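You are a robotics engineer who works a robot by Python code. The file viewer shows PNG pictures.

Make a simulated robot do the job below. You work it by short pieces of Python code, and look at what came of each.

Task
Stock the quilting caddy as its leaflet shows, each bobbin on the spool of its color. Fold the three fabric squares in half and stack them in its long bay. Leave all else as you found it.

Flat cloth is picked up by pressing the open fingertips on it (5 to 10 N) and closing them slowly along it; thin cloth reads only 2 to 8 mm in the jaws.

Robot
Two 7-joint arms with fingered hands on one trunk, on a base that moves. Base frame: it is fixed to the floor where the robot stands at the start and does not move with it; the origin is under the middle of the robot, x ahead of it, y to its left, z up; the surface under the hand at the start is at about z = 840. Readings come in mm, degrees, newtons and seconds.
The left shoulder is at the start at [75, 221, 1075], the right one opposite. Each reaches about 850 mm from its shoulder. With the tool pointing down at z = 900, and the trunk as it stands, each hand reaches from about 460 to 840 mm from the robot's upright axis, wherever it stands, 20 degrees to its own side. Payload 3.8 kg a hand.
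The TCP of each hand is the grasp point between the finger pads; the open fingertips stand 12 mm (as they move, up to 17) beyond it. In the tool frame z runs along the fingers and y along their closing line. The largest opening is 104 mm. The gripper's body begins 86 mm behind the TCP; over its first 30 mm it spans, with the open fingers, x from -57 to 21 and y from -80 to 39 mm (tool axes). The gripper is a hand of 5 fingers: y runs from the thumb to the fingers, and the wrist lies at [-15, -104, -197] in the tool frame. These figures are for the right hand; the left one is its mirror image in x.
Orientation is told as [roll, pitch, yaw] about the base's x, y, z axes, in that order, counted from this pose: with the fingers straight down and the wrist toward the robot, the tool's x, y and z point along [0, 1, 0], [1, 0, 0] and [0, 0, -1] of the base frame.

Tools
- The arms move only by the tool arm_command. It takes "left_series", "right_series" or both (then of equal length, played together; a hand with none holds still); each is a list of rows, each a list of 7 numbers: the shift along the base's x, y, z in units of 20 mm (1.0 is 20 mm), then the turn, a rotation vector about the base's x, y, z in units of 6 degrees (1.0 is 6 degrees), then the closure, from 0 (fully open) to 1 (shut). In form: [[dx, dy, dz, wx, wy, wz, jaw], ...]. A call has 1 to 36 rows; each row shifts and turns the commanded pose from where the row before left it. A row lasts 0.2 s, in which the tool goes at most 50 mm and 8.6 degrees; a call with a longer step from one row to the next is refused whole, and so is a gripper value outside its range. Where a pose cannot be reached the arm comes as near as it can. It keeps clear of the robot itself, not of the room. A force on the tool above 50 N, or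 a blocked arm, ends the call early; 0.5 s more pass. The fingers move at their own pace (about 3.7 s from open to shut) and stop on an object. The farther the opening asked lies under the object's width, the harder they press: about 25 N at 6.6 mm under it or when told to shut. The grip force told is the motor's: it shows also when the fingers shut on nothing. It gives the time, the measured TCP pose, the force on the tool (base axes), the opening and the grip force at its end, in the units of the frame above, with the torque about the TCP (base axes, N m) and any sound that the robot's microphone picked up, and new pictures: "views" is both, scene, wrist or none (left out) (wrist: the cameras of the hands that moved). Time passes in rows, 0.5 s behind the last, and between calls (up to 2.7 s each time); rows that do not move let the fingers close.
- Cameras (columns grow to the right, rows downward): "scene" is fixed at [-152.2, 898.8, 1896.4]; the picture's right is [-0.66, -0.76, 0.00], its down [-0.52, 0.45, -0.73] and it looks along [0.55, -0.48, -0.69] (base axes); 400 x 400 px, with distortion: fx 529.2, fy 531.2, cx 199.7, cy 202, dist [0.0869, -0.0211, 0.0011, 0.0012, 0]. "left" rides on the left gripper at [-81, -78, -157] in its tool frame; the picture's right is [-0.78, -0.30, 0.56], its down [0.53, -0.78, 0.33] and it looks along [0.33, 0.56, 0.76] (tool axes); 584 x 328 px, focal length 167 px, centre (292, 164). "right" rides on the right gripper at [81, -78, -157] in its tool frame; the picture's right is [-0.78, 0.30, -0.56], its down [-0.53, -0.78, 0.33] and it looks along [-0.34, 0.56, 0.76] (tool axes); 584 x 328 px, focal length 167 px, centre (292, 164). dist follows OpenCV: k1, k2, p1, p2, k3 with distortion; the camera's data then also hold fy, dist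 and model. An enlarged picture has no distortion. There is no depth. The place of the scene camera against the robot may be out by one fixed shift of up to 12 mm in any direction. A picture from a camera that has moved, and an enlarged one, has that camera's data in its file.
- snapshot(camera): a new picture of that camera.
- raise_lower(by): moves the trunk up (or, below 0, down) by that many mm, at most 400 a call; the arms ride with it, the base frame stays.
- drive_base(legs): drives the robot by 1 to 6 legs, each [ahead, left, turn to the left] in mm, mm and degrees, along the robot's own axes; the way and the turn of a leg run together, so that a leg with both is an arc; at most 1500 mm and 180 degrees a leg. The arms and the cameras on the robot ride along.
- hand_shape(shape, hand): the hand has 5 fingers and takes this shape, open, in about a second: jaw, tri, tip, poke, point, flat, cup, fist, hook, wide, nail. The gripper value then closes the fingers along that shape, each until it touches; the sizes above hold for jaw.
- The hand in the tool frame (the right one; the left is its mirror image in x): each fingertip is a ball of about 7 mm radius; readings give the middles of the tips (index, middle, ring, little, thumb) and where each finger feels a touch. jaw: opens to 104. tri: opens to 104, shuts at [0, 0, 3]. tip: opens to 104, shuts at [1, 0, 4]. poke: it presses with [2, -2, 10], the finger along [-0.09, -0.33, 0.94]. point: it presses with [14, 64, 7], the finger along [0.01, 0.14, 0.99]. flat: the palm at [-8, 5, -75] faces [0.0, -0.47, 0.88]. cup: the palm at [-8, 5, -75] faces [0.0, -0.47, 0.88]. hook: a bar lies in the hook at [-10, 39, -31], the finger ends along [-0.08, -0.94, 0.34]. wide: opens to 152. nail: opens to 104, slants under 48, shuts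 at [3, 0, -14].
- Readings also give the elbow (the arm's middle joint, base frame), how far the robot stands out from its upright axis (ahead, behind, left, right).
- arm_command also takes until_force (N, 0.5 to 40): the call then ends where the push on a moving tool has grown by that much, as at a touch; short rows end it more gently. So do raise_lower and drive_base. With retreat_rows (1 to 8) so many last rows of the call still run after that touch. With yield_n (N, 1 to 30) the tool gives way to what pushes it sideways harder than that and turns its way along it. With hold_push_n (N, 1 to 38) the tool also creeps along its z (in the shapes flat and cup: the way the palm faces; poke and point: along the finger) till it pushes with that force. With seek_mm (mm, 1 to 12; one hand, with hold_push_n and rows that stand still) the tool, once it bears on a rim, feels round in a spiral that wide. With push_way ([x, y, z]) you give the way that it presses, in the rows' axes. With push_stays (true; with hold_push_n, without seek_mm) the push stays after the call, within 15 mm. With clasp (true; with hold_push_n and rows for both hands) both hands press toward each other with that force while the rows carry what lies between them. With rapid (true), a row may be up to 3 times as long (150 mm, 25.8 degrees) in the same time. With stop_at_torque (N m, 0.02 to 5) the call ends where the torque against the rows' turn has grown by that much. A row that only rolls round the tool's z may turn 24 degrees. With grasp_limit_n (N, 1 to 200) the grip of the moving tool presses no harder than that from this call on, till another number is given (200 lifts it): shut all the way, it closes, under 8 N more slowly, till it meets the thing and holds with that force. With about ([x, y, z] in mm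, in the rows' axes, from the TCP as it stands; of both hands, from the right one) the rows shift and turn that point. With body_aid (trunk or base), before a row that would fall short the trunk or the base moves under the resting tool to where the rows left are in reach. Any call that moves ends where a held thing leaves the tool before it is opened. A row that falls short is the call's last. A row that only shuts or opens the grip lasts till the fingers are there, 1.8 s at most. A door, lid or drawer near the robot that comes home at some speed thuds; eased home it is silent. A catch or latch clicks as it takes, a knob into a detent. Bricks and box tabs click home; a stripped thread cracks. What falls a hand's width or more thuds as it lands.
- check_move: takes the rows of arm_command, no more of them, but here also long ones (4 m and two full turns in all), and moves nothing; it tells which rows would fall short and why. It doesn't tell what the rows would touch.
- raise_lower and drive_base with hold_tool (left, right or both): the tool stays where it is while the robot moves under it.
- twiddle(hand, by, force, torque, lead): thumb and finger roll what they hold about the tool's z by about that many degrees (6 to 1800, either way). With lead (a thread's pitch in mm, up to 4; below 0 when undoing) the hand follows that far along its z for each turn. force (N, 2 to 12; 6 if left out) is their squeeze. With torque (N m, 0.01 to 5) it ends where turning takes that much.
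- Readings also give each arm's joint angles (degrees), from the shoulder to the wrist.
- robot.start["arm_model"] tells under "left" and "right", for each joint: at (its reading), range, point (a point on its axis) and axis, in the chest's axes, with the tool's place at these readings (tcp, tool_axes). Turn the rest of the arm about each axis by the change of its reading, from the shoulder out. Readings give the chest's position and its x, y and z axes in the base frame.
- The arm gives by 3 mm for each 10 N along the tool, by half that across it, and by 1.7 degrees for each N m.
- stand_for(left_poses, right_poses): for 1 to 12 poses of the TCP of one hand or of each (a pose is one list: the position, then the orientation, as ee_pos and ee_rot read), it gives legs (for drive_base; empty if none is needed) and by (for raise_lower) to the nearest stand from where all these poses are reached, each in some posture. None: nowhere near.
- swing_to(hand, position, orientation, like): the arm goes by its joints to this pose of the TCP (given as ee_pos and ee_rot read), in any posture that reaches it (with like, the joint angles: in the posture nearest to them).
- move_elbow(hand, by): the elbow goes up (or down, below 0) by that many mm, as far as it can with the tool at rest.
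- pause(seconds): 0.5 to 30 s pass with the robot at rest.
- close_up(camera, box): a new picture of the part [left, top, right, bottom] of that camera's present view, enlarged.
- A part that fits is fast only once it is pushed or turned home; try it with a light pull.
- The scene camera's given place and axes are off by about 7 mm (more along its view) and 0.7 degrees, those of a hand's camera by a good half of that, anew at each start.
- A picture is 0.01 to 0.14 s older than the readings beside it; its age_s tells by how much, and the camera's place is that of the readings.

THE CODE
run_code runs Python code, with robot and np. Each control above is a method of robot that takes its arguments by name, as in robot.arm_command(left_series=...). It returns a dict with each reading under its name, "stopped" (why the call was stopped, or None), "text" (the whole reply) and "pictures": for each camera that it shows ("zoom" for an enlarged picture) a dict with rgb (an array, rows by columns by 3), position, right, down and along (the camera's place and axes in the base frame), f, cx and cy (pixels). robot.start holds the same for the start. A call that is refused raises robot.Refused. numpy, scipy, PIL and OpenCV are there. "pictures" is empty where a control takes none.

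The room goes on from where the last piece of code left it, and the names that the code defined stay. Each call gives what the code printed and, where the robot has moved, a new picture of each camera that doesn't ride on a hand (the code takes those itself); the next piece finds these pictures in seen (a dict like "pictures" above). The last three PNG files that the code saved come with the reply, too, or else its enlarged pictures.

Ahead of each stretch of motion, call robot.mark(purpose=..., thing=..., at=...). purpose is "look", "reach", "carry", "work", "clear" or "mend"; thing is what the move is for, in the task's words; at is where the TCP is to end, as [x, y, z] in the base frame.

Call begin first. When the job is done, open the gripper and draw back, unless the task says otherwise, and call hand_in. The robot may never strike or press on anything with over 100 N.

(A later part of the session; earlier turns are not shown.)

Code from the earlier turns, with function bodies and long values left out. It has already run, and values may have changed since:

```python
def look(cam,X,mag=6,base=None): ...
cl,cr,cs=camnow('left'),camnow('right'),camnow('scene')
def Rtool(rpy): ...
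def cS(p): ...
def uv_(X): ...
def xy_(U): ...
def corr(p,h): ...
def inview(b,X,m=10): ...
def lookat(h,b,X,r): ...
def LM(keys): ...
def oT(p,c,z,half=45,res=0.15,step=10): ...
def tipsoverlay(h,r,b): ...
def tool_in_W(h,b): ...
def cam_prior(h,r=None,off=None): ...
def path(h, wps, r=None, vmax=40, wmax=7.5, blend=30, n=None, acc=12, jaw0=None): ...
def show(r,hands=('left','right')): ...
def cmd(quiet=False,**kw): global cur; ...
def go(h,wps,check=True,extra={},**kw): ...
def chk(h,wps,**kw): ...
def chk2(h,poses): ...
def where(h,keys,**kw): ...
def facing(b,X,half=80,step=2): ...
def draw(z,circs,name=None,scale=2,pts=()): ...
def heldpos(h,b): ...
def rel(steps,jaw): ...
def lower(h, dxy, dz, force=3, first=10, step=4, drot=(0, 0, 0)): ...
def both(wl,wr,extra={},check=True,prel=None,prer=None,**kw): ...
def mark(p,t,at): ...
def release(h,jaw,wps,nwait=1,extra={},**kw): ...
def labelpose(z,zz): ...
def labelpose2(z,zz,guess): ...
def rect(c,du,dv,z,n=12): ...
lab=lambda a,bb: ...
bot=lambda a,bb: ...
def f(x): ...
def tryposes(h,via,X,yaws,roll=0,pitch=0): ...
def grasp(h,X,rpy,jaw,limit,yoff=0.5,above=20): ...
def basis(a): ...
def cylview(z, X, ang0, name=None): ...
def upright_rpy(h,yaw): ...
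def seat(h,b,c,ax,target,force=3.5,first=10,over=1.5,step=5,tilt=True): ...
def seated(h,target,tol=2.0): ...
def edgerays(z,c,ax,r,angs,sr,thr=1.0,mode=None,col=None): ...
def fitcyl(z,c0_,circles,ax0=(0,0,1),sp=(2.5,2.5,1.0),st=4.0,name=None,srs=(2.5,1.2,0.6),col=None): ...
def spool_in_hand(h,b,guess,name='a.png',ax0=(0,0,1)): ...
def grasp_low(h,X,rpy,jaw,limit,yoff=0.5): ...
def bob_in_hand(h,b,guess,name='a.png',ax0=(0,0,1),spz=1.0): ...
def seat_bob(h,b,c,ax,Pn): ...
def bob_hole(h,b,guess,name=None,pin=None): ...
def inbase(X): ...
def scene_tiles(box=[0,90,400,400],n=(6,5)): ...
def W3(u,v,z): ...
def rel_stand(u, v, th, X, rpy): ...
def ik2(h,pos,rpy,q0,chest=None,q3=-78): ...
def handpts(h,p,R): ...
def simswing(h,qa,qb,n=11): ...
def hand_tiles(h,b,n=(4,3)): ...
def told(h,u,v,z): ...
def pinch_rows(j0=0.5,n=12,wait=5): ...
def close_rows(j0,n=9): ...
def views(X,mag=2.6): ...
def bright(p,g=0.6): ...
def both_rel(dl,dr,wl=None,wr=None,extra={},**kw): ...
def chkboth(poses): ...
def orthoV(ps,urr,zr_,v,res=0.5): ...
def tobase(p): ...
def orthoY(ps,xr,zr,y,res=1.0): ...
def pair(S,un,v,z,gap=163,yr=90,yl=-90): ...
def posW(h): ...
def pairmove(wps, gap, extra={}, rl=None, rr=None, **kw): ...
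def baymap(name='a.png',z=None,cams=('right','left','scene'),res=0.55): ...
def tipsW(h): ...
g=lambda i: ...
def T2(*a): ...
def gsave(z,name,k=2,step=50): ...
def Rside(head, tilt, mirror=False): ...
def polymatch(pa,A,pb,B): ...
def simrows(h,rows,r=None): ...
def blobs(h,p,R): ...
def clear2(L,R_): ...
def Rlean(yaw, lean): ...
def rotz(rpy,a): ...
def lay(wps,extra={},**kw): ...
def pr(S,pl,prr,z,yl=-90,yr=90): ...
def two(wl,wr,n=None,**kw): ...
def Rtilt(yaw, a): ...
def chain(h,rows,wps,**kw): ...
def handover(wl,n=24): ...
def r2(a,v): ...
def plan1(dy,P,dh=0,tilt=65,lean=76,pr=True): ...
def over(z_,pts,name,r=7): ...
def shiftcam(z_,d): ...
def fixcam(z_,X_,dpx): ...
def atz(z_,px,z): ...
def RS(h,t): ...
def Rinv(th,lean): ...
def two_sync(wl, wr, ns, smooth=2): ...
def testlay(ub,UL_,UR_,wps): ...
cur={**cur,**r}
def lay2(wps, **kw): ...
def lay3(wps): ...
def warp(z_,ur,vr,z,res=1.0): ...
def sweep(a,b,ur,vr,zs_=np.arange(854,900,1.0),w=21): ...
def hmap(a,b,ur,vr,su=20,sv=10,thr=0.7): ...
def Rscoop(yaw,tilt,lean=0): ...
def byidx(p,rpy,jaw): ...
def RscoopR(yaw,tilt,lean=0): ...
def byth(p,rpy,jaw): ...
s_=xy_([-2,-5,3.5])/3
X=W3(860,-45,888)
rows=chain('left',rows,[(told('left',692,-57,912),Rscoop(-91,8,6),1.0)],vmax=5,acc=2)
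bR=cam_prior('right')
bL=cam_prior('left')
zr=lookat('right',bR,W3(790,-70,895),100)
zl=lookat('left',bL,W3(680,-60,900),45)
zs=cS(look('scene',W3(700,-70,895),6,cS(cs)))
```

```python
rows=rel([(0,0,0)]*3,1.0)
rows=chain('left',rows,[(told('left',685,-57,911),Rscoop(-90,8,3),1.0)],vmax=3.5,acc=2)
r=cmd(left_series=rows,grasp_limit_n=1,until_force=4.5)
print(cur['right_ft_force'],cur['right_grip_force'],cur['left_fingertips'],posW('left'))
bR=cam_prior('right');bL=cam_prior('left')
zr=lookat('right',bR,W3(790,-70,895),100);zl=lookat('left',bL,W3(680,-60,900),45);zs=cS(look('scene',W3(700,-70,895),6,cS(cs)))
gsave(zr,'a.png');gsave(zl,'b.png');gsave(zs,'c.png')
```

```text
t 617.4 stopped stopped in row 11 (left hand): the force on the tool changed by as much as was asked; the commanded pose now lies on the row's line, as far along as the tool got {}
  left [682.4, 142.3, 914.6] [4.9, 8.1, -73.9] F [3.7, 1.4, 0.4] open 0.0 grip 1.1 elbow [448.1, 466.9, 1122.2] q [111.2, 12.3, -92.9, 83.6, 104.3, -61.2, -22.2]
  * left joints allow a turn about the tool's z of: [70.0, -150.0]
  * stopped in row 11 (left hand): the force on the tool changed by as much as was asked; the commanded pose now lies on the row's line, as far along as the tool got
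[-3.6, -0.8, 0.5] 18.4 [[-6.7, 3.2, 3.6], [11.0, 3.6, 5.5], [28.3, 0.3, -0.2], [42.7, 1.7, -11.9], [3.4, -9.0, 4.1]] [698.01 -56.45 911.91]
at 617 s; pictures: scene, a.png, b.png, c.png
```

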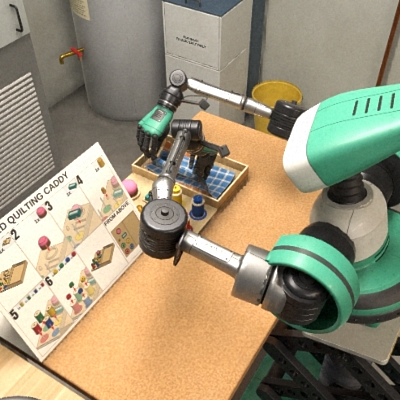

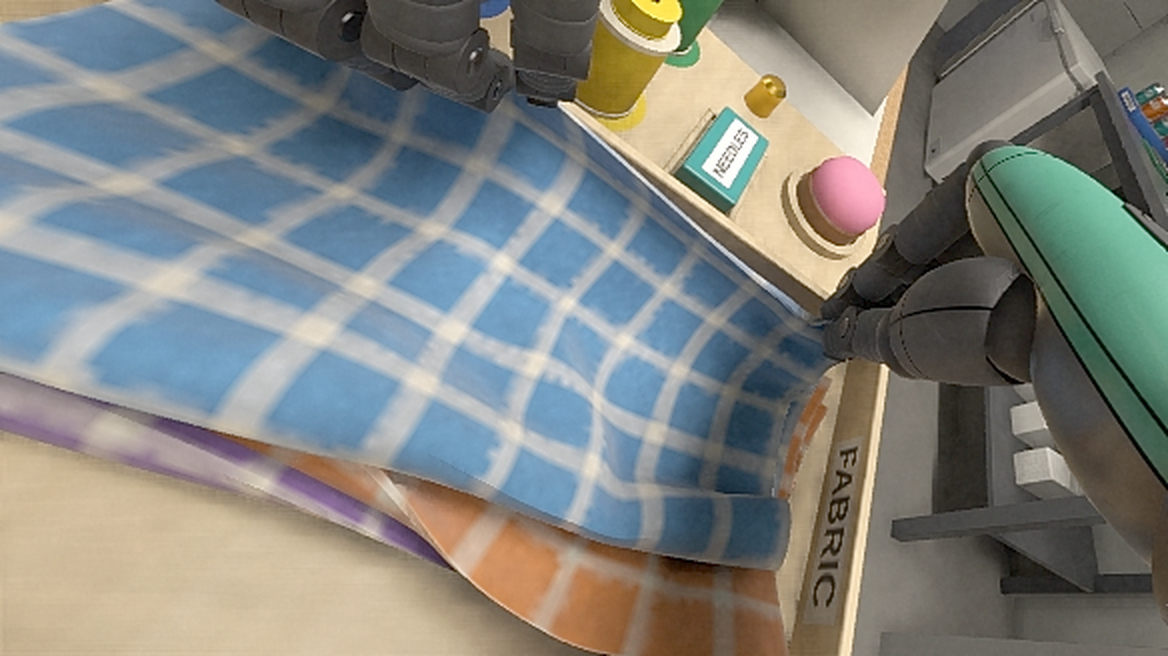

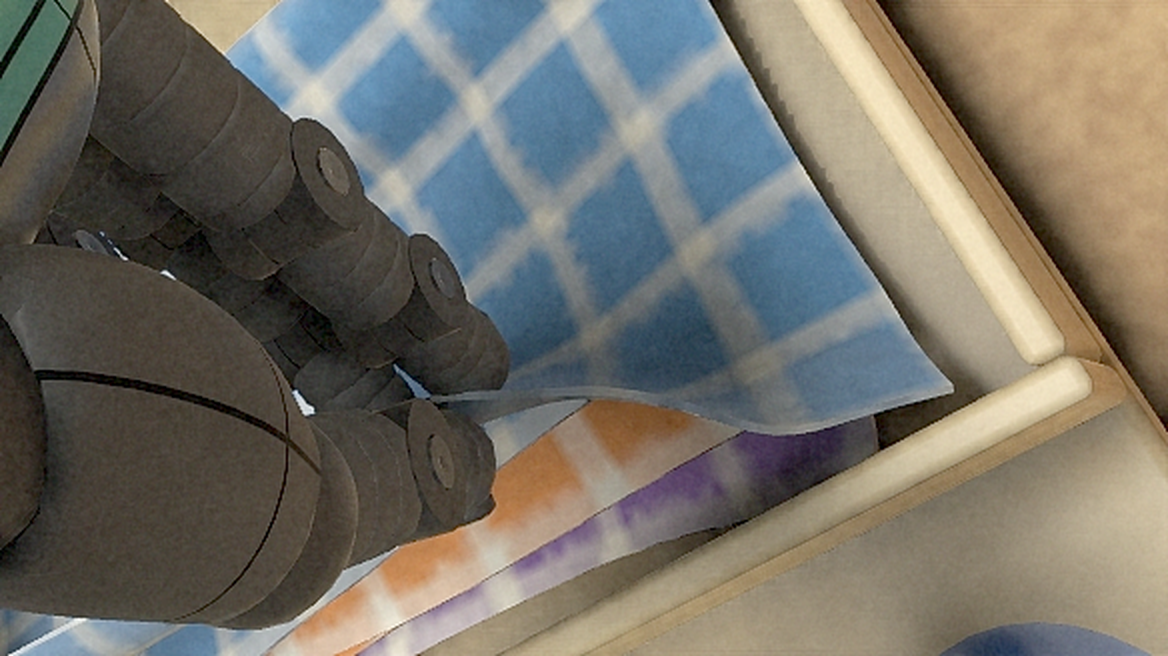

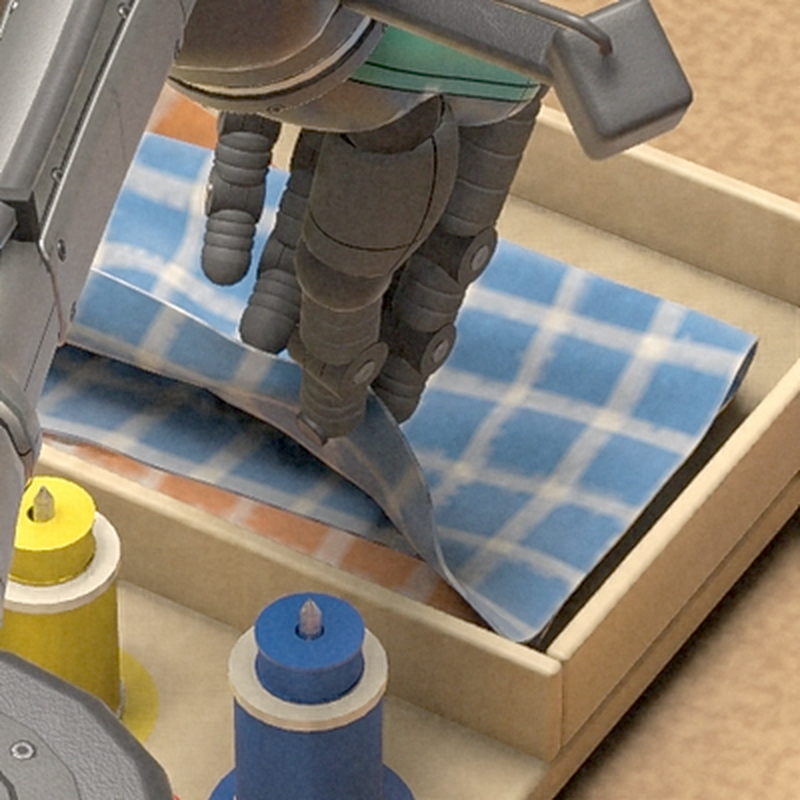

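```python
mark('mend','blue fabric square',W3(662,-57,910))
rows=path('left',[(told('left',668,-57,910),Rscoop(-90,8,3),1.0)],vmax=4,acc=2)
r=cmd(left_series=rows,until_force=5.5)
print(cur['right_ft_force'],cur['right_grip_force'],cur['left_fingertips'],cur['right_fingertips'],posW('left'))
bR=cam_prior('right');bL=cam_prior('left')
zr=lookat('right',bR,W3(870,-58,910),35);zl=lookat('left',bL,W3(665,-58,900),40);zs=cS(look('scene',W3(690,-70,895),6,cS(cs)))
gsave(zr,'a.png');gsave(zl,'b.png');gsave(zs,'c.png')
```

```text
t 619.9 stopped None {}
  left [653.5, 133.0, 913.5] [2.2, 7.8, -73.3] F [0.3, 0.6, 0.5] open 0.0 grip 0.8 elbow [445.0, 475.0, 1121.0] q [111.1, 13.9, -92.5, 89.2, 104.1, -61.0, -16.6]
  * left joints allow a turn about the tool's z of: [80.0, -150.0]
[-0.1, -0.2, 0.0] 17.7 [[-6.2, 4.4, 4.0], [11.0, 3.7, 4.3], [28.2, 3.2, -0.1], [43.1, 4.5, -11.8], [1.8, -5.5, 3.3]] [[3.2, 5.6, 4.6], [-11.9, 2.9, 5.4], [-28.2, 0.3, 0.1], [-42.5, 2.2, -12.4], [-1.9, -5.0, 4.0]] [667.67 -57.28 910.81]
at 620 s; pictures: scene, a.png, b.png, c.png
```

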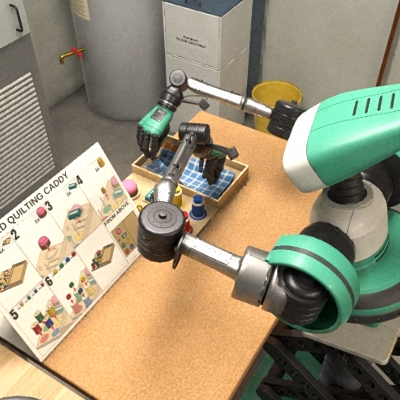

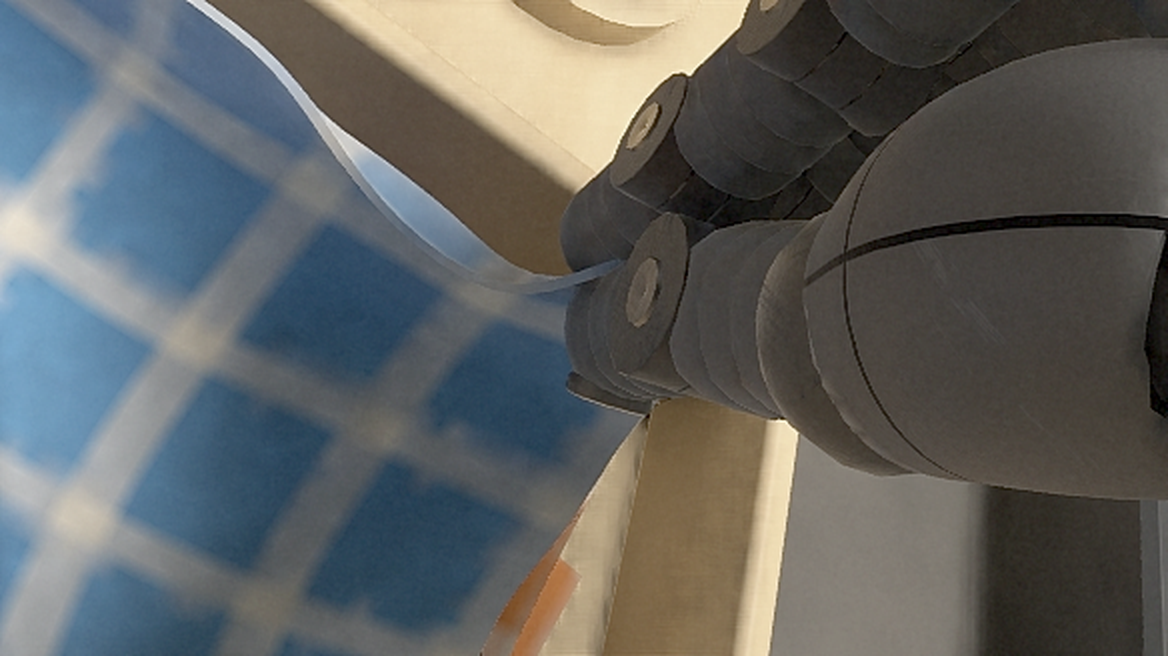

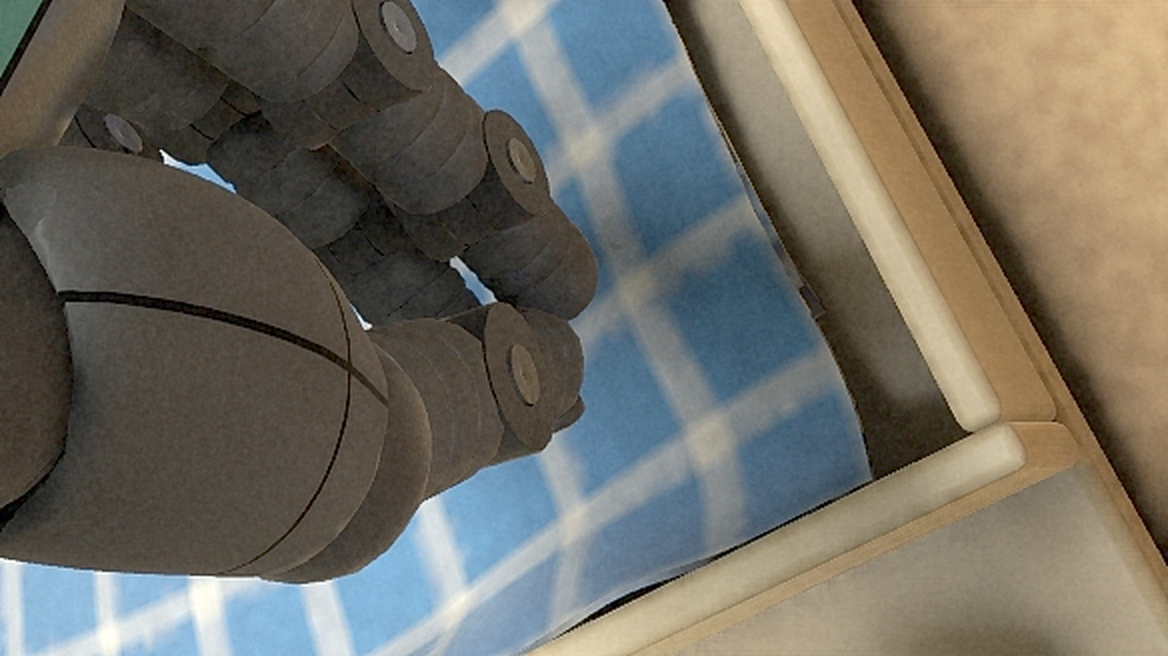

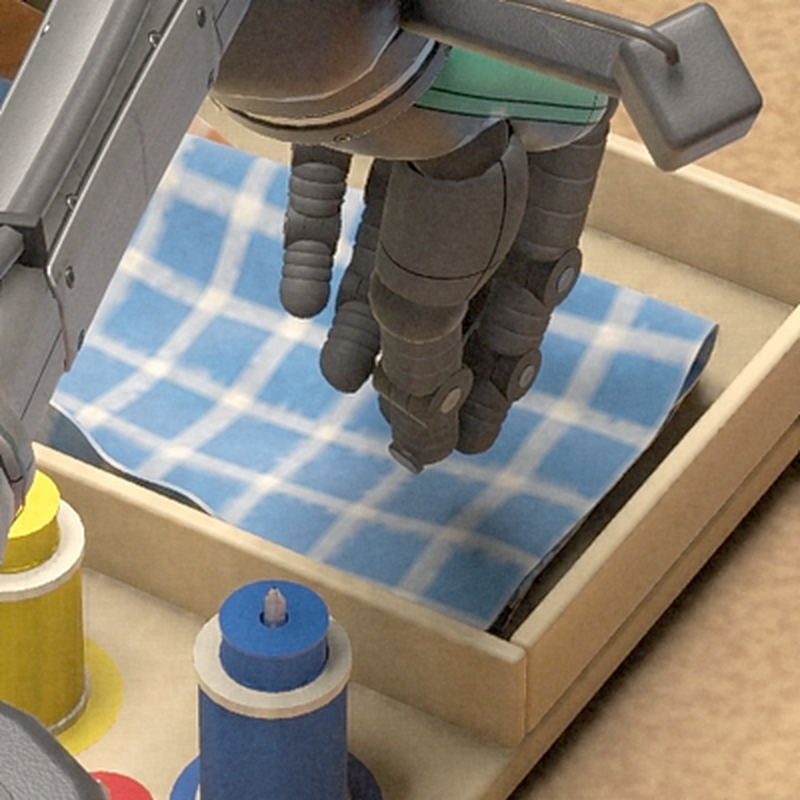

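```python
zrW=lookat('right',bR,W3(775,-90,875),150);zlW=lookat('left',bL,W3(730,-90,875),120);zsW=cS(look('scene',W3(775,-100,880),4,cS(cs)))
gsave(zrW,'a.png');gsave(zlW,'b.png');gsave(zsW,'c.png')
print('R-S');hmap(zrW,zsW,(650,890),(-160,-30))
print('L-S');hmap(zlW,zsW,(650,750),(-160,-30),su=10)
```

```text
R-S
   v  -30  -40  -50  -60  -70  -80  -90 -100 -110 -120 -130 -140 -150 -160
 890  863  872  874  859  865    .    .    .  872  878  877  877    .    .
 870  880    .    .    .    .    .  855  883  864    .    .  876    .  883
 850  876    .  896    .    .    .  861  862  863    .  873  875    .    .
 830  877    .    .    .    .    .    .    .    .    .    .    .    .    .
 810    .    .    .    .    .    .    .    .    .    .    .    .    .    .
 790    .    .    .    .    .    .    .    .    .    .  879  880    .    .
 770    .    .    .  862  861  861  861  863    .    .  880  881    .    .
 750    .  891    .  862  861  862  863  866    .    .    .    .    .    .
 730    .    .    .  862  861  861    .    .    .    .    .    .    .  895
 710    .  861    .  862  861  861    .    .    .    .    .    .    .    .
 690    .    .  862  862  861    .    .    .    .    .    .    .    .    .
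 670    .  861  862  863  863  862  863    .    .    .    .    .    .    .
 650    .  859  860  861  861    .    .    .    .    .    .    .    .    .
L-S
   v  -30  -40  -50  -60  -70  -80  -90 -100 -110 -120 -130 -140 -150 -160
 750  870  870    .    .    .    .    .    .    .    .    .    .    .    .
 740  870    .    .    .    .    .    .    .    .    .    .    .    .    .
 730  870  893    .    .    .    .    .    .    .    .    .    .    .    .
 720  875    .    .    .    .    .    .    .    .    .    .    .    .  899
 710  878  896  864    .    .    .    .    .    .    .    .    .    .    .
 700  878  896  864    .    .    .    .    .    .    .    .    .    .    .
 690  878  897  864  857    .    .    .    .  856  861  869  857  875  872
 680  878  898  858    .    .    .    .    .  883  881  872  869  875  872
 670  880  891  860  860    .    .  899  894  863  863  873  872  875  873
 660  881  892  858  861  861  864  861  863  863  863  872  873  874  873
 650    .  893  862  863  861  865  861  863  864  865  875  872  875  896
at 620 s; pictures: a.png, b.png, c.png
```

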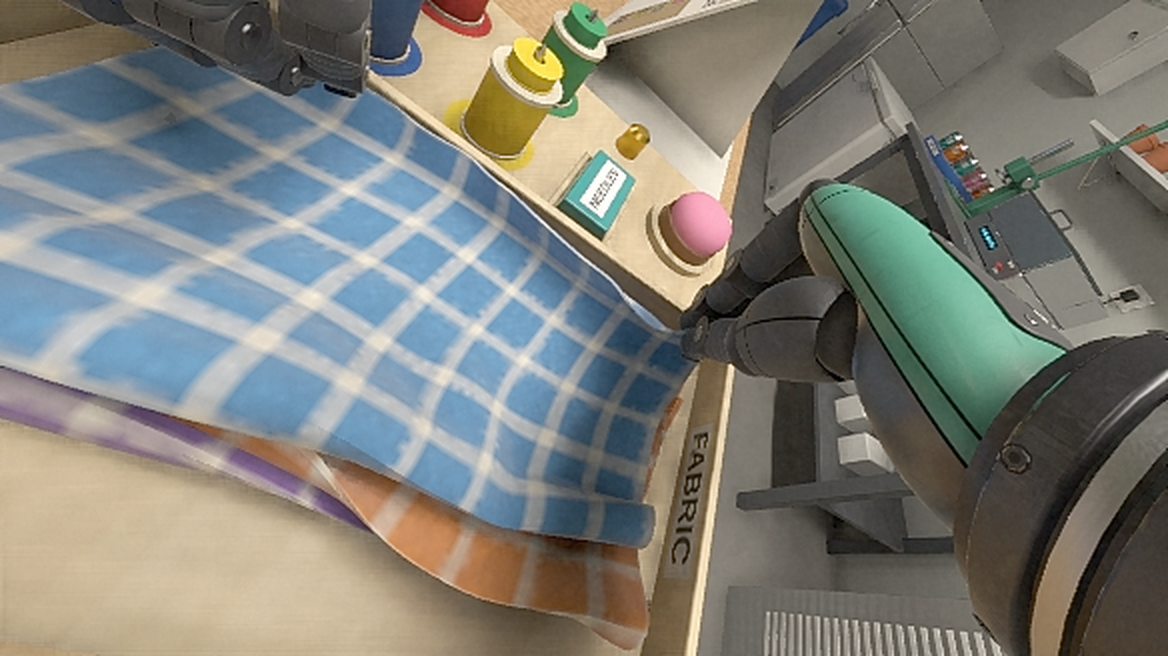

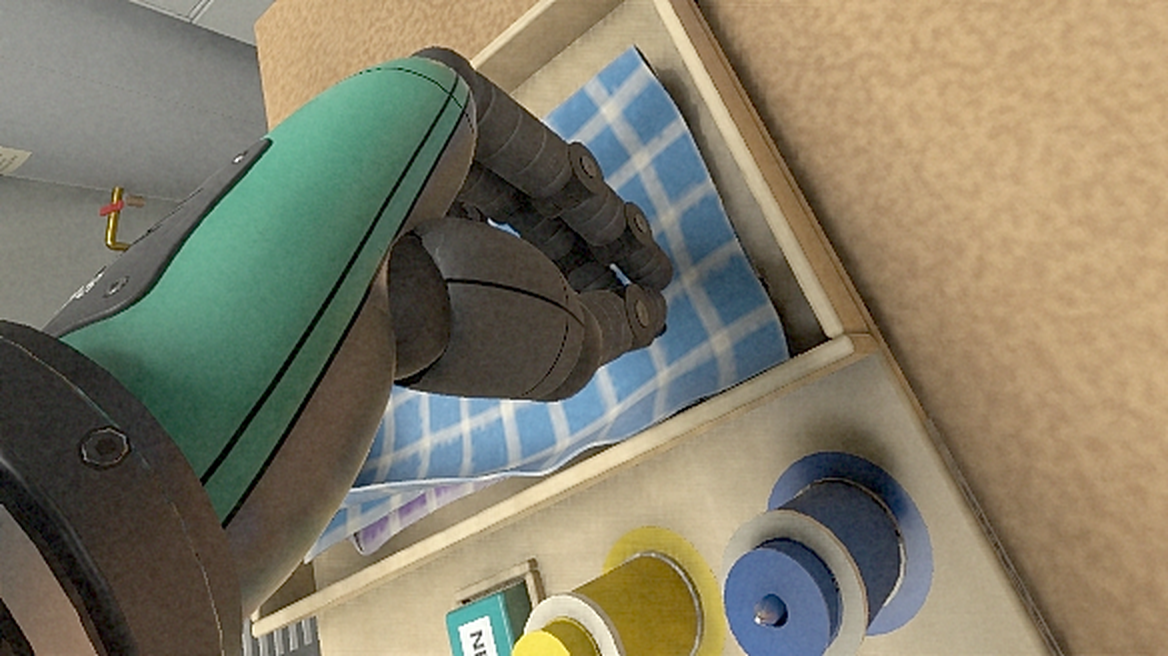

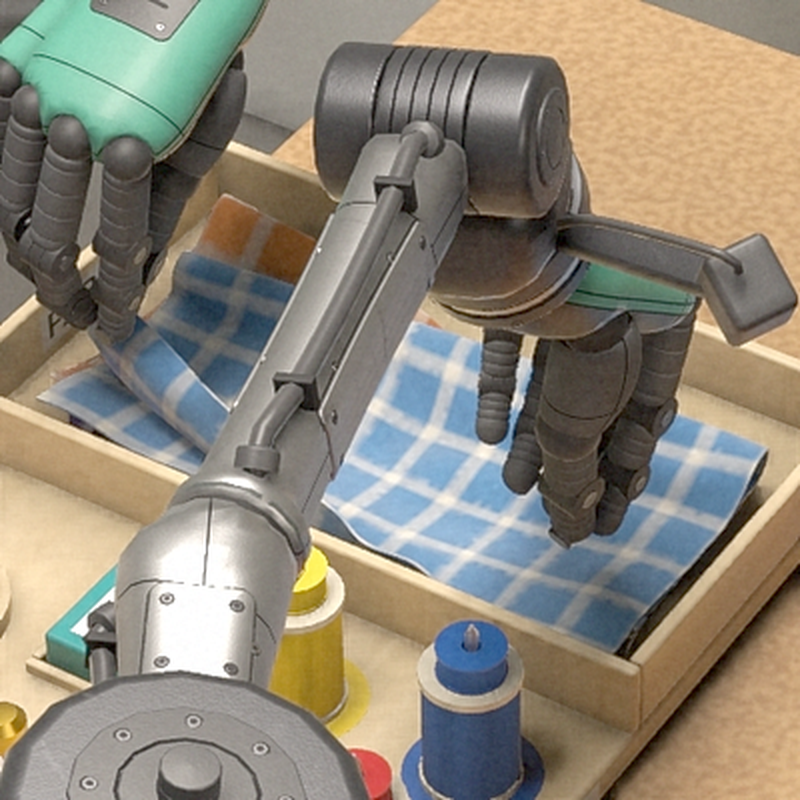

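```python
RD=Rscoop(-90,3,4)
wl=[byidx((735,-105,905),RD,0.86),byidx((745,-116,885),RD,0.86),byidx((745,-118,872),RD,0.86)]
wr=[(told('right',878,-60,928),RscoopR(92,8,6),1.0)]
L,R_,ok=two(wl,wr,vmax=12,acc=4,blend=6)
L=[x[:6]+[0.86] for x in L]
dd_=xy_([0.5,-3.5,0]);L2=L+rel([dd_]*4,0.86);R2=R_+rel([xy_([0,-2,0])]*4,1.0)
c=clear2(L2,R2);print([x[0] for x in c])
if ok and min(x[0] for x in c)>15:
    mark('mend','blue fabric square',wl[-1][0]+4*dd_)
    r=cmd(left_series=L2,right_series=R2,until_force=4)
    print(tipsW('left'))
    bR=cam_prior('right');bL=cam_prior('left')
    zrW=lookat('right',bR,W3(775,-90,875),150);zlW=lookat('left',bL,W3(730,-90,875),120);zsW=cS(look('scene',W3(775,-100,880),4,cS(cs)))
    gsave(zrW,'a.png');gsave(zlW,'b.png');gsave(zsW,'c.png')
```

```text
13 clear 26 gap 139 202 every row is in reach
[70, 69, 65, 58, 50, 43, 37, 31, 26, 27, 33, 40, 46, 47, 46, 45, 43, 42]
t 626.1 stopped None {}
  left [752.1, 98.9, 879.5] [4.0, 3.0, -73.2] F [0.0, 1.0, 0.8] open 13.5 grip 0.0 elbow [470.2, 397.1, 1085.0] q [103.7, -2.1, -91.1, 58.2, 106.4, -58.5, -34.6]
  right [862.9, 175.9, 929.3] [-5.7, -7.8, 109.1] F [-0.1, -0.3, 0.0] open 0.0 grip 18.0 elbow [593.9, -61.7, 1067.8] q [97.3, 19.5, -60.3, 32.1, 107.2, -88.5, -82.4]
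  * left joints allow a turn about the tool's z of: [20.0, -110.0]
  * right joints allow a turn about the tool's z of: [90.0, 0.0]
[[ 747.77 -130.74  872.05]
 [ 763.42 -131.37  873.41]
 [ 781.55 -131.93  877.95]
 [ 794.18 -134.9   891.02]
 [ 752.96 -102.77  874.3 ]]
at 626 s; pictures: scene, a.png, b.png, c.png
```

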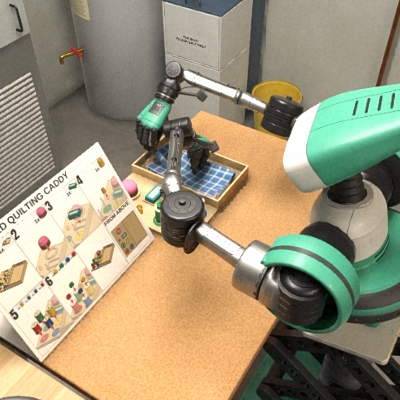

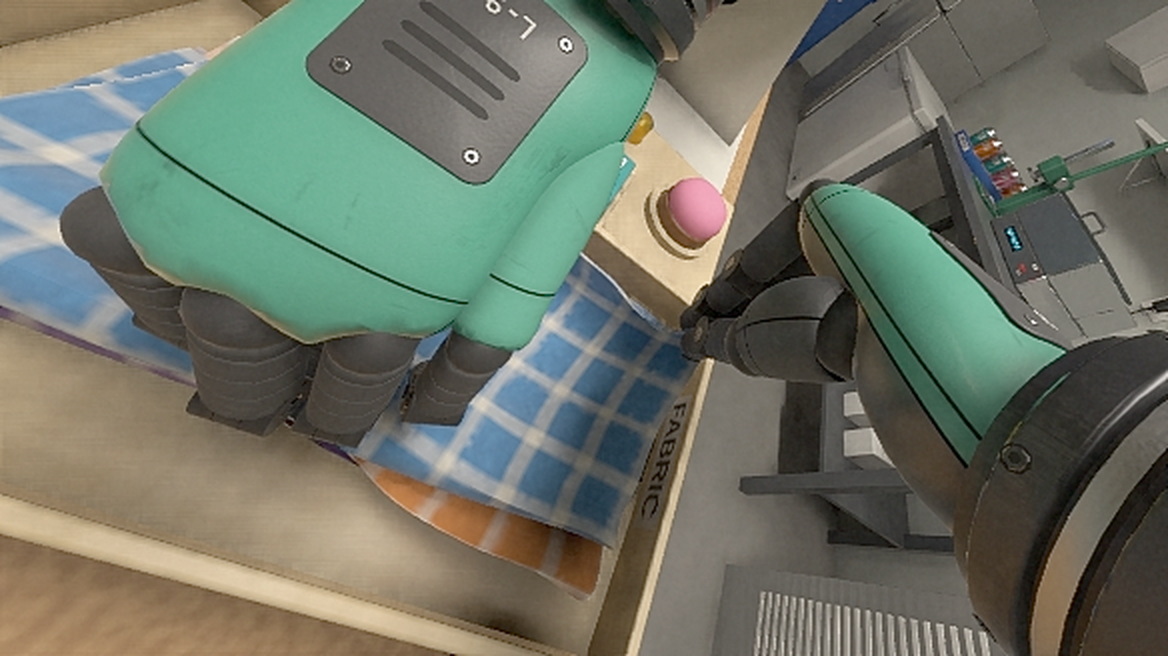

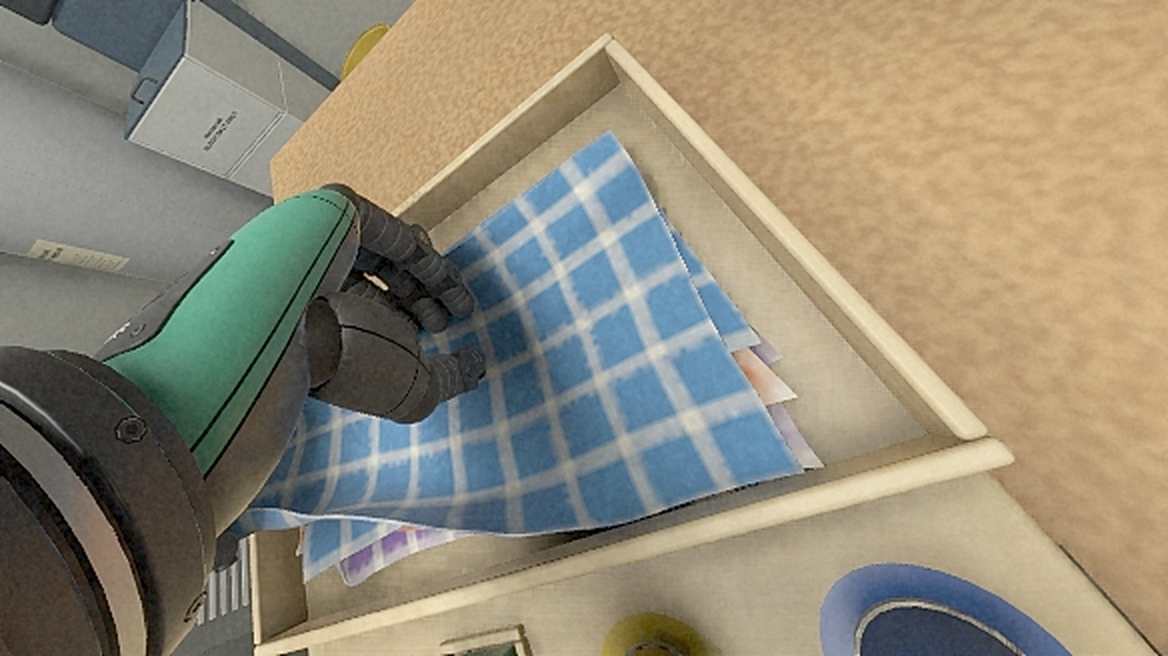

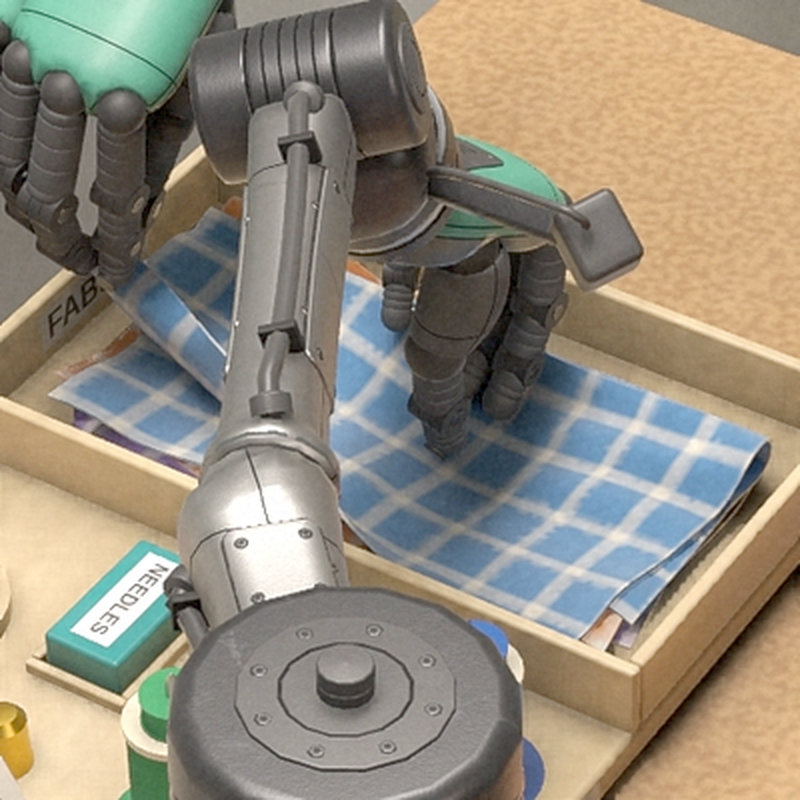

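```python
print('top near corner',atz(zlW,(803,473),862));T2((zlW,803,473),(zsW,583,640))
print('near fold');T2((zlW,610,130),(zsW,768,440))
print('bottom near corner');T2((zlW,760,343),(zsW,633,622))
print('far bottom corner',atz(zsW,(48,394),872),atz(zlW,(305,582),872));T2((zlW,305,582),(zsW,48,394))
print('far fold');T2((zrW,612,545),(zsW,212,210))
print('edge',[atz(zlW,p,z) for p,z in(((725,490),862),((650,515),863),((580,530),865),((515,535),870))])
print('stripe rows at side',[atz(zlW,p,z) for p,z in(((760,398),862),((720,330),863),((690,265),865),((657,208),869),((630,158),874))])
```

```text
top near corner [662.2 -25.1 862. ]
[658.31 -28.54 874.62] ([3.913939303070902, 3.9139393030710723],)
near fold
[ 648.07 -154.85  880.58] ([2.7296461277480186, 2.729646127748097],)
bottom near corner
[650.99 -61.98 859.55] ([1.5404326784581155, 1.5404326784581197],)
far bottom corner [894.9 -42.  872. ] [897.6 -44.3 872. ]
[896.67 -43.84 871.32] ([1.14838433351044, 1.1483843335106017],)
far fold
[ 896.41 -153.14  884.86] ([0.1948448130879801, 0.19484481308797016],)
edge [array([684.9, -26.8, 862. ]), array([711.5, -26.5, 863. ]), array([738.1, -28.7, 865. ]), array([763.1, -34.2, 870. ])]
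stripe rows at side [array([659.9, -47.6, 862. ]), array([657.6, -71.6, 863. ]), array([652.8, -96.4, 865. ]), array([ 650.1, -121.6,  869. ]), array([ 647. , -144.9,  874. ])]
at 626 s; pictures: none, as the robot has not moved
```

```python
pl=posW('left')
wl=[(told('left',pl[0]-2,pl[1]+1,pl[2]+28),RD,0.86),(told('left',722,-80,935),Rscoop(-98,0,6),0.72),(told('left',706,-50,935),Rscoop(-105,0,6),0.72)]
wr=[(told('right',876,-70,932),RscoopR(90,8,6),1.0),(told('right',866,-92,950),RscoopR(80,6,12),1.0),(told('right',853,-122,962),RscoopR(72,5,16),1.0)]
L,R_,ok=two_sync(wl,wr,[4,5,5],smooth=1)
if ok and min(x[0] for x in clear2(L,R_))>12:
    mark('mend','blue fabric square',W3(706,-50,935))
    r=cmd(left_series=L,right_series=R_)
    bR=cam_prior('right');bL=cam_prior('left')
    zr=lookat('right',bR,W3(720,-60,880),90);zl=lookat('left',bL,W3(700,-55,875),70);zs=cS(look('scene',W3(720,-70,885),5,cS(cs)))
    gsave(zr,'a.png');gsave(zl,'b.png');gsave(zs,'c.png')
```

```text
16 clear [44, 39, 29, 23, 25, 30, 42, 55, 61] gap [145, 143, 139, 137, 139, 145, 152, 161, 167] every row is in reach
t 629.6 stopped None {}
  left [688.4, 150.5, 937.3] [6.1, 0.1, -88.9] F [0.3, 0.7, 0.9] open 27.9 grip 0.1 elbow [445.1, 481.0, 1095.0] q [105.2, 15.1, -84.0, 80.0, 111.7, -65.4, -45.1]
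  right [854.6, 118.2, 962.3] [-16.2, -4.9, 90.0] F [0.0, -0.1, 0.0] open 0.0 grip 17.9 elbow [565.2, -195.9, 1050.0] q [91.3, 46.4, -61.0, 77.6, 98.3, -68.7, -52.3]
  * left joints allow a turn about the tool's z of: [70.0, -190.0]
  * right joints allow a turn about the tool's z of: [220.0, -70.0]
at 630 s; pictures: scene, a.png, b.png, c.png
```

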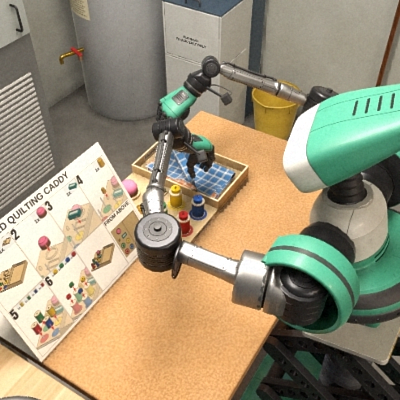

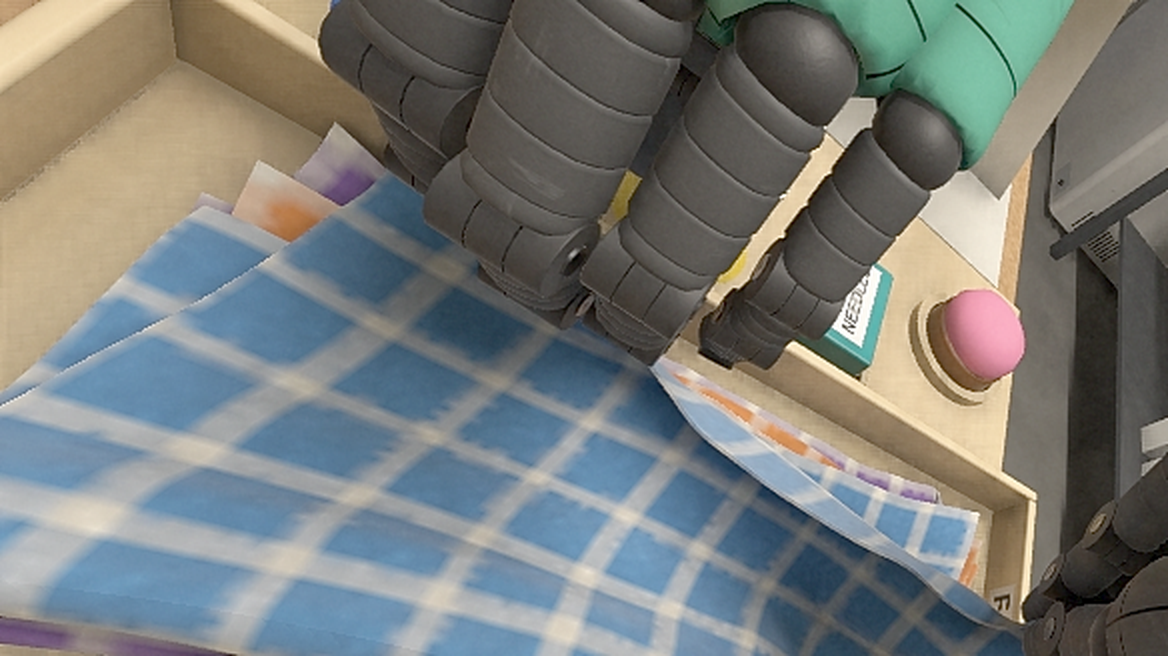

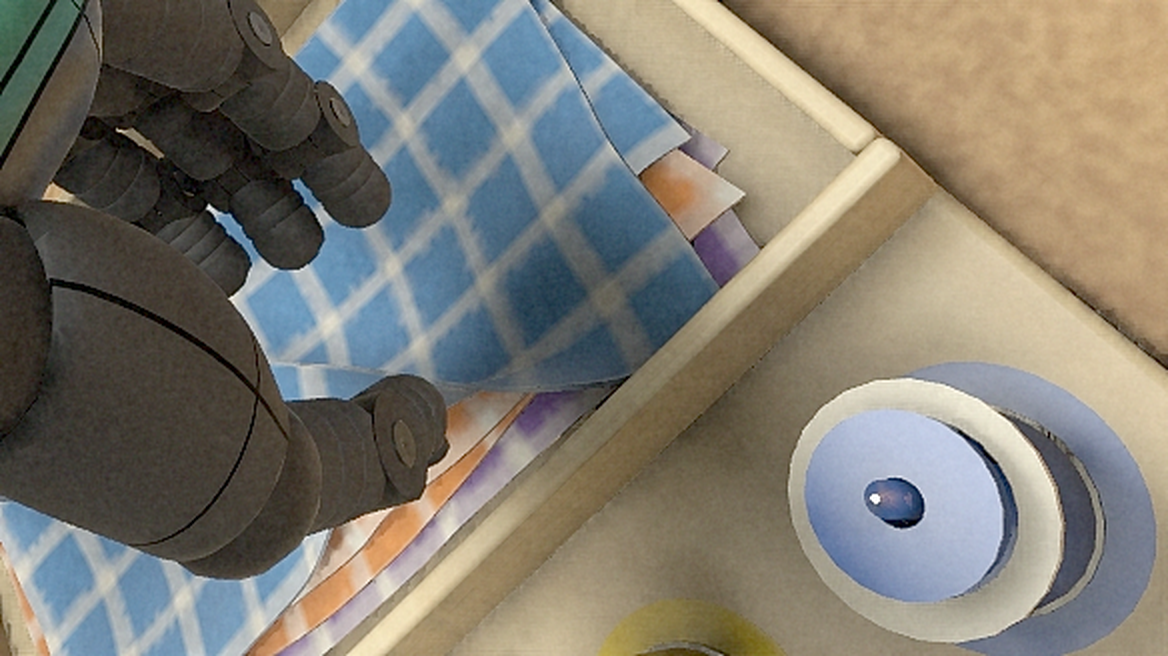

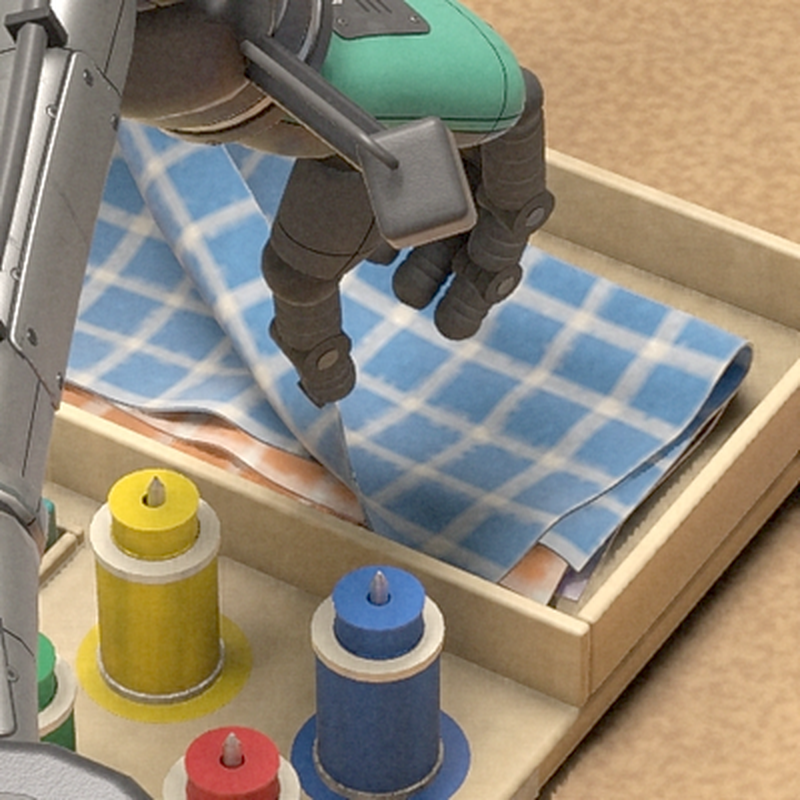

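```python
polymatch(zl,[(630,378),(590,385),(540,388),(490,388),(440,385),(380,375),(330,367),(275,363)],zs,[(400,570),(372,530),(357,495),(348,450),(340,410),(320,330),(280,235),(250,190),(225,148)])
print('corner',atz(zr,(390,172),862),'stripes',[atz(zl,p,862) for p in((605,295),(520,360),(690,235))])
hmap(zl,zs,(670,750),(-100,-30),su=10)
print(tipsW('left'))
```

```text
(630, 378) [396. 564.] [696.4 -31.9 862.6] 0.0
(590, 385) [381. 543.] [704.6 -37.1 862.7] 0.1
(540, 388) [366. 515.] [714.6 -44.8 862.7] 0.0
(490, 388) [354. 478.] [722.3 -50.6 869.1] 0.1
(440, 385) [345. 437.] [728.1 -55.6 878.4] 0.1
(380, 375) [336. 396.] [739.1 -68.1 879.6] 0.0
(330, 367) [327. 360.] [749.4 -79.5 880.3] 0.1
(275, 363) [315. 318.] [760.7 -90.5 883.4] 0.0
corner [672.5 -26.4 862. ] stripes [array([688.7, -49.6, 862. ]), array([714.8, -53.4, 862. ]), array([665.1, -45.2, 862. ])]
   v  -30  -40  -50  -60  -70  -80  -90 -100
 750    .    .    .    .    .    .  897    .
 740  861    .    .  857    .  858  857  855
 730  861    .  859  859  856  854  857  854
 720  862  855  867  860    .  856  857    .
 710  870  862  865  857  855  857  858    .
 700  876    .    .  856  855    .  858    .
 690  876    .    .    .    .  862    .    .
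 680    .    .    .  865  860  862  860  869
 670  870    .  864  865    .    .    .  869
[[694.96 -68.99 929.73]
 [711.54 -74.73 931.6 ]
 [726.42 -78.88 937.67]
 [739.48 -84.72 951.25]
 [712.4  -29.07 931.19]]
at 630 s; pictures: none, as the robot has not moved
```

```python
polymatch(zl,[(380,375),(330,367),(275,363)],zr,[(600,290),(630,330),(655,368),(675,405),(700,435),(780,495),(900,570),(1020,630)])
polymatch(zs,[(335,400),(280,235),(225,148)],zr,[(600,290),(630,330),(655,368),(675,405),(700,435),(780,495),(900,570),(1020,630)])
for p in((540,388),(490,388),(440,385),(380,375)):print(p,[atz(zl,p,z) for z in(865,875,885,895)])
print(uv_(np.array(bL['position'])),uv_(np.array(bR['position'])))
zl5=lookat('left',bL,W3(722,-52,878),30);gsave(zl5,'a.png');zs5=cS(look('scene',W3(722,-52,878),6,cS(cs)));gsave(zs5,'b.png')
```

```text
(380, 375) [618. 314.] [728.3 -56.6 899.9] 0.1
(330, 367) [642. 349.] [736.1 -65.1 903.3] 0.1
(275, 363) [672. 399.] [747.2 -76.1 904.3] 0.1
(335, 400) [622. 319.] [730.  -53.2 893.4] 0.0
(280, 235) [752. 474.] [772.2 -90.4 909.9] 0.0
(225, 148) [844. 535.] [ 799.1 -102.9  922.3] 0.1
(540, 388) [array([713.8, -43.8, 865. ]), array([710. , -39.6, 875. ]), array([706.2, -35.4, 885. ]), array([702.4, -31.2, 895. ])]
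(490, 388) [array([723.9, -52.5, 865. ]), array([719.7, -47.9, 875. ]), array([715.4, -43.3, 885. ]), array([711.2, -38.7, 895. ])]
(440, 385) [array([734.3, -62.4, 865. ]), array([729.6, -57.3, 875. ]), array([724.9, -52.3, 885. ]), array([720.2, -47.2, 895. ])]
(380, 375) [array([746.8, -76.4, 865. ]), array([741.5, -70.7, 875. ]), array([736.2, -65. , 885. ]), array([731. , -59.4, 895. ])]
[ 628.72   50.7  1089.07] [ 713.21 -176.1  1082.11]
at 630 s; pictures: a.png, b.png
```

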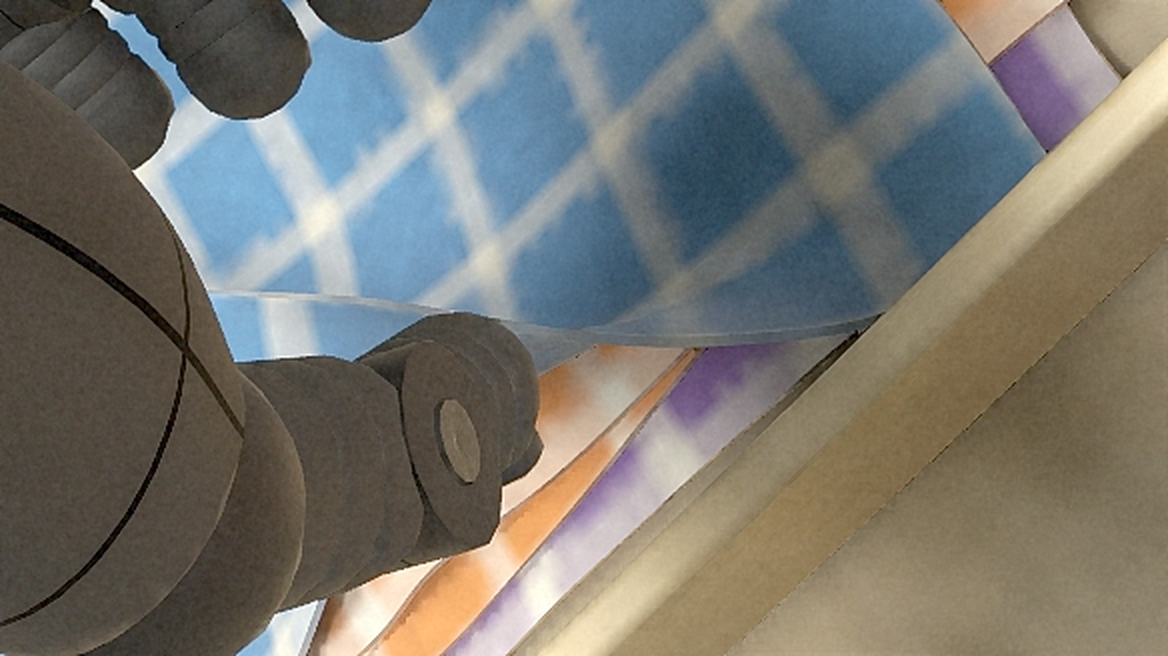

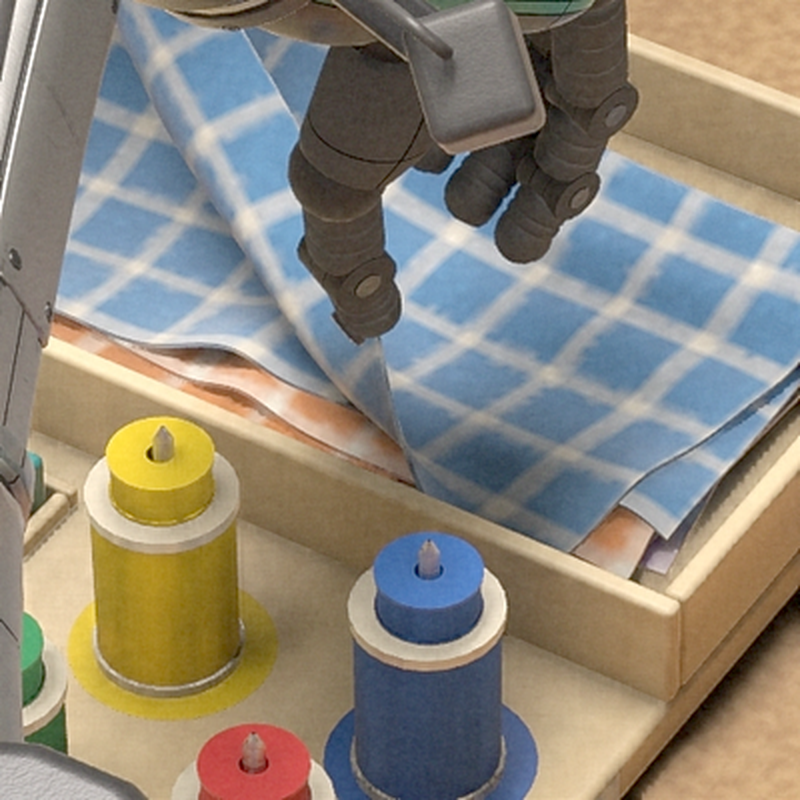

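```python
RP=Rscoop(-128,12,15);n_=np.array([0.62,0.79,0]);P=np.array([717.5,-48,878.])
T_=P-3*n_-3*uv_(Rtool(RP)[:,2])
wl=[(told('left',*(T_+[0,0,32]+3*n_)),RP,0.79),(told('left',*(T_+[0,0,12]+2*n_)),RP,0.79),(told('left',*T_),RP,0.79)]
rows=path('left',wl,vmax=9,acc=3,blend=4);rows=[x[:6]+[0.79] for x in rows]
c=clear2(rows,rel([(0,0,0)]*len(rows),1.0));t=robot.check_move(left_series=rows)['text'].split('\n');print(len(rows),min(x[0] for x in c),t[0])
if t[0].startswith('every') and min(x[0] for x in c)>12:
    mark('mend','blue fabric square',wl[-1][0])
    r=cmd(left_series=rows,until_force=4)
    print(tipsW('left'))
    bR=cam_prior('right');bL=cam_prior('left')
    zr=lookat('right',bR,W3(715,-52,880),50);zl=lookat('left',bL,W3(715,-50,878),38);zs=cS(look('scene',W3(720,-55,885),6,cS(cs)))
    gsave(zr,'a.png');gsave(zl,'b.png');gsave(zs,'c.png')
```

```text
10 61 every row is in reach
t 632.8 stopped None {}
  left [696.7, 152.8, 884.2] [15.4, 11.6, -108.5] F [0.0, 1.1, 0.7] open 22.5 grip 0.0 elbow [453.0, 461.8, 1082.9] q [102.9, 11.1, -87.8, 78.4, 105.4, -67.8, -66.5]
  * left joints allow a turn about the tool's z of: [90.0, -220.0]
[[701.54 -61.04 872.19]
 [713.58 -71.58 877.46]
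 [724.61 -82.28 884.17]
 [731.95 -93.08 899.55]
 [726.05 -35.1  882.31]]
at 633 s; pictures: scene, a.png, b.png, c.png
```

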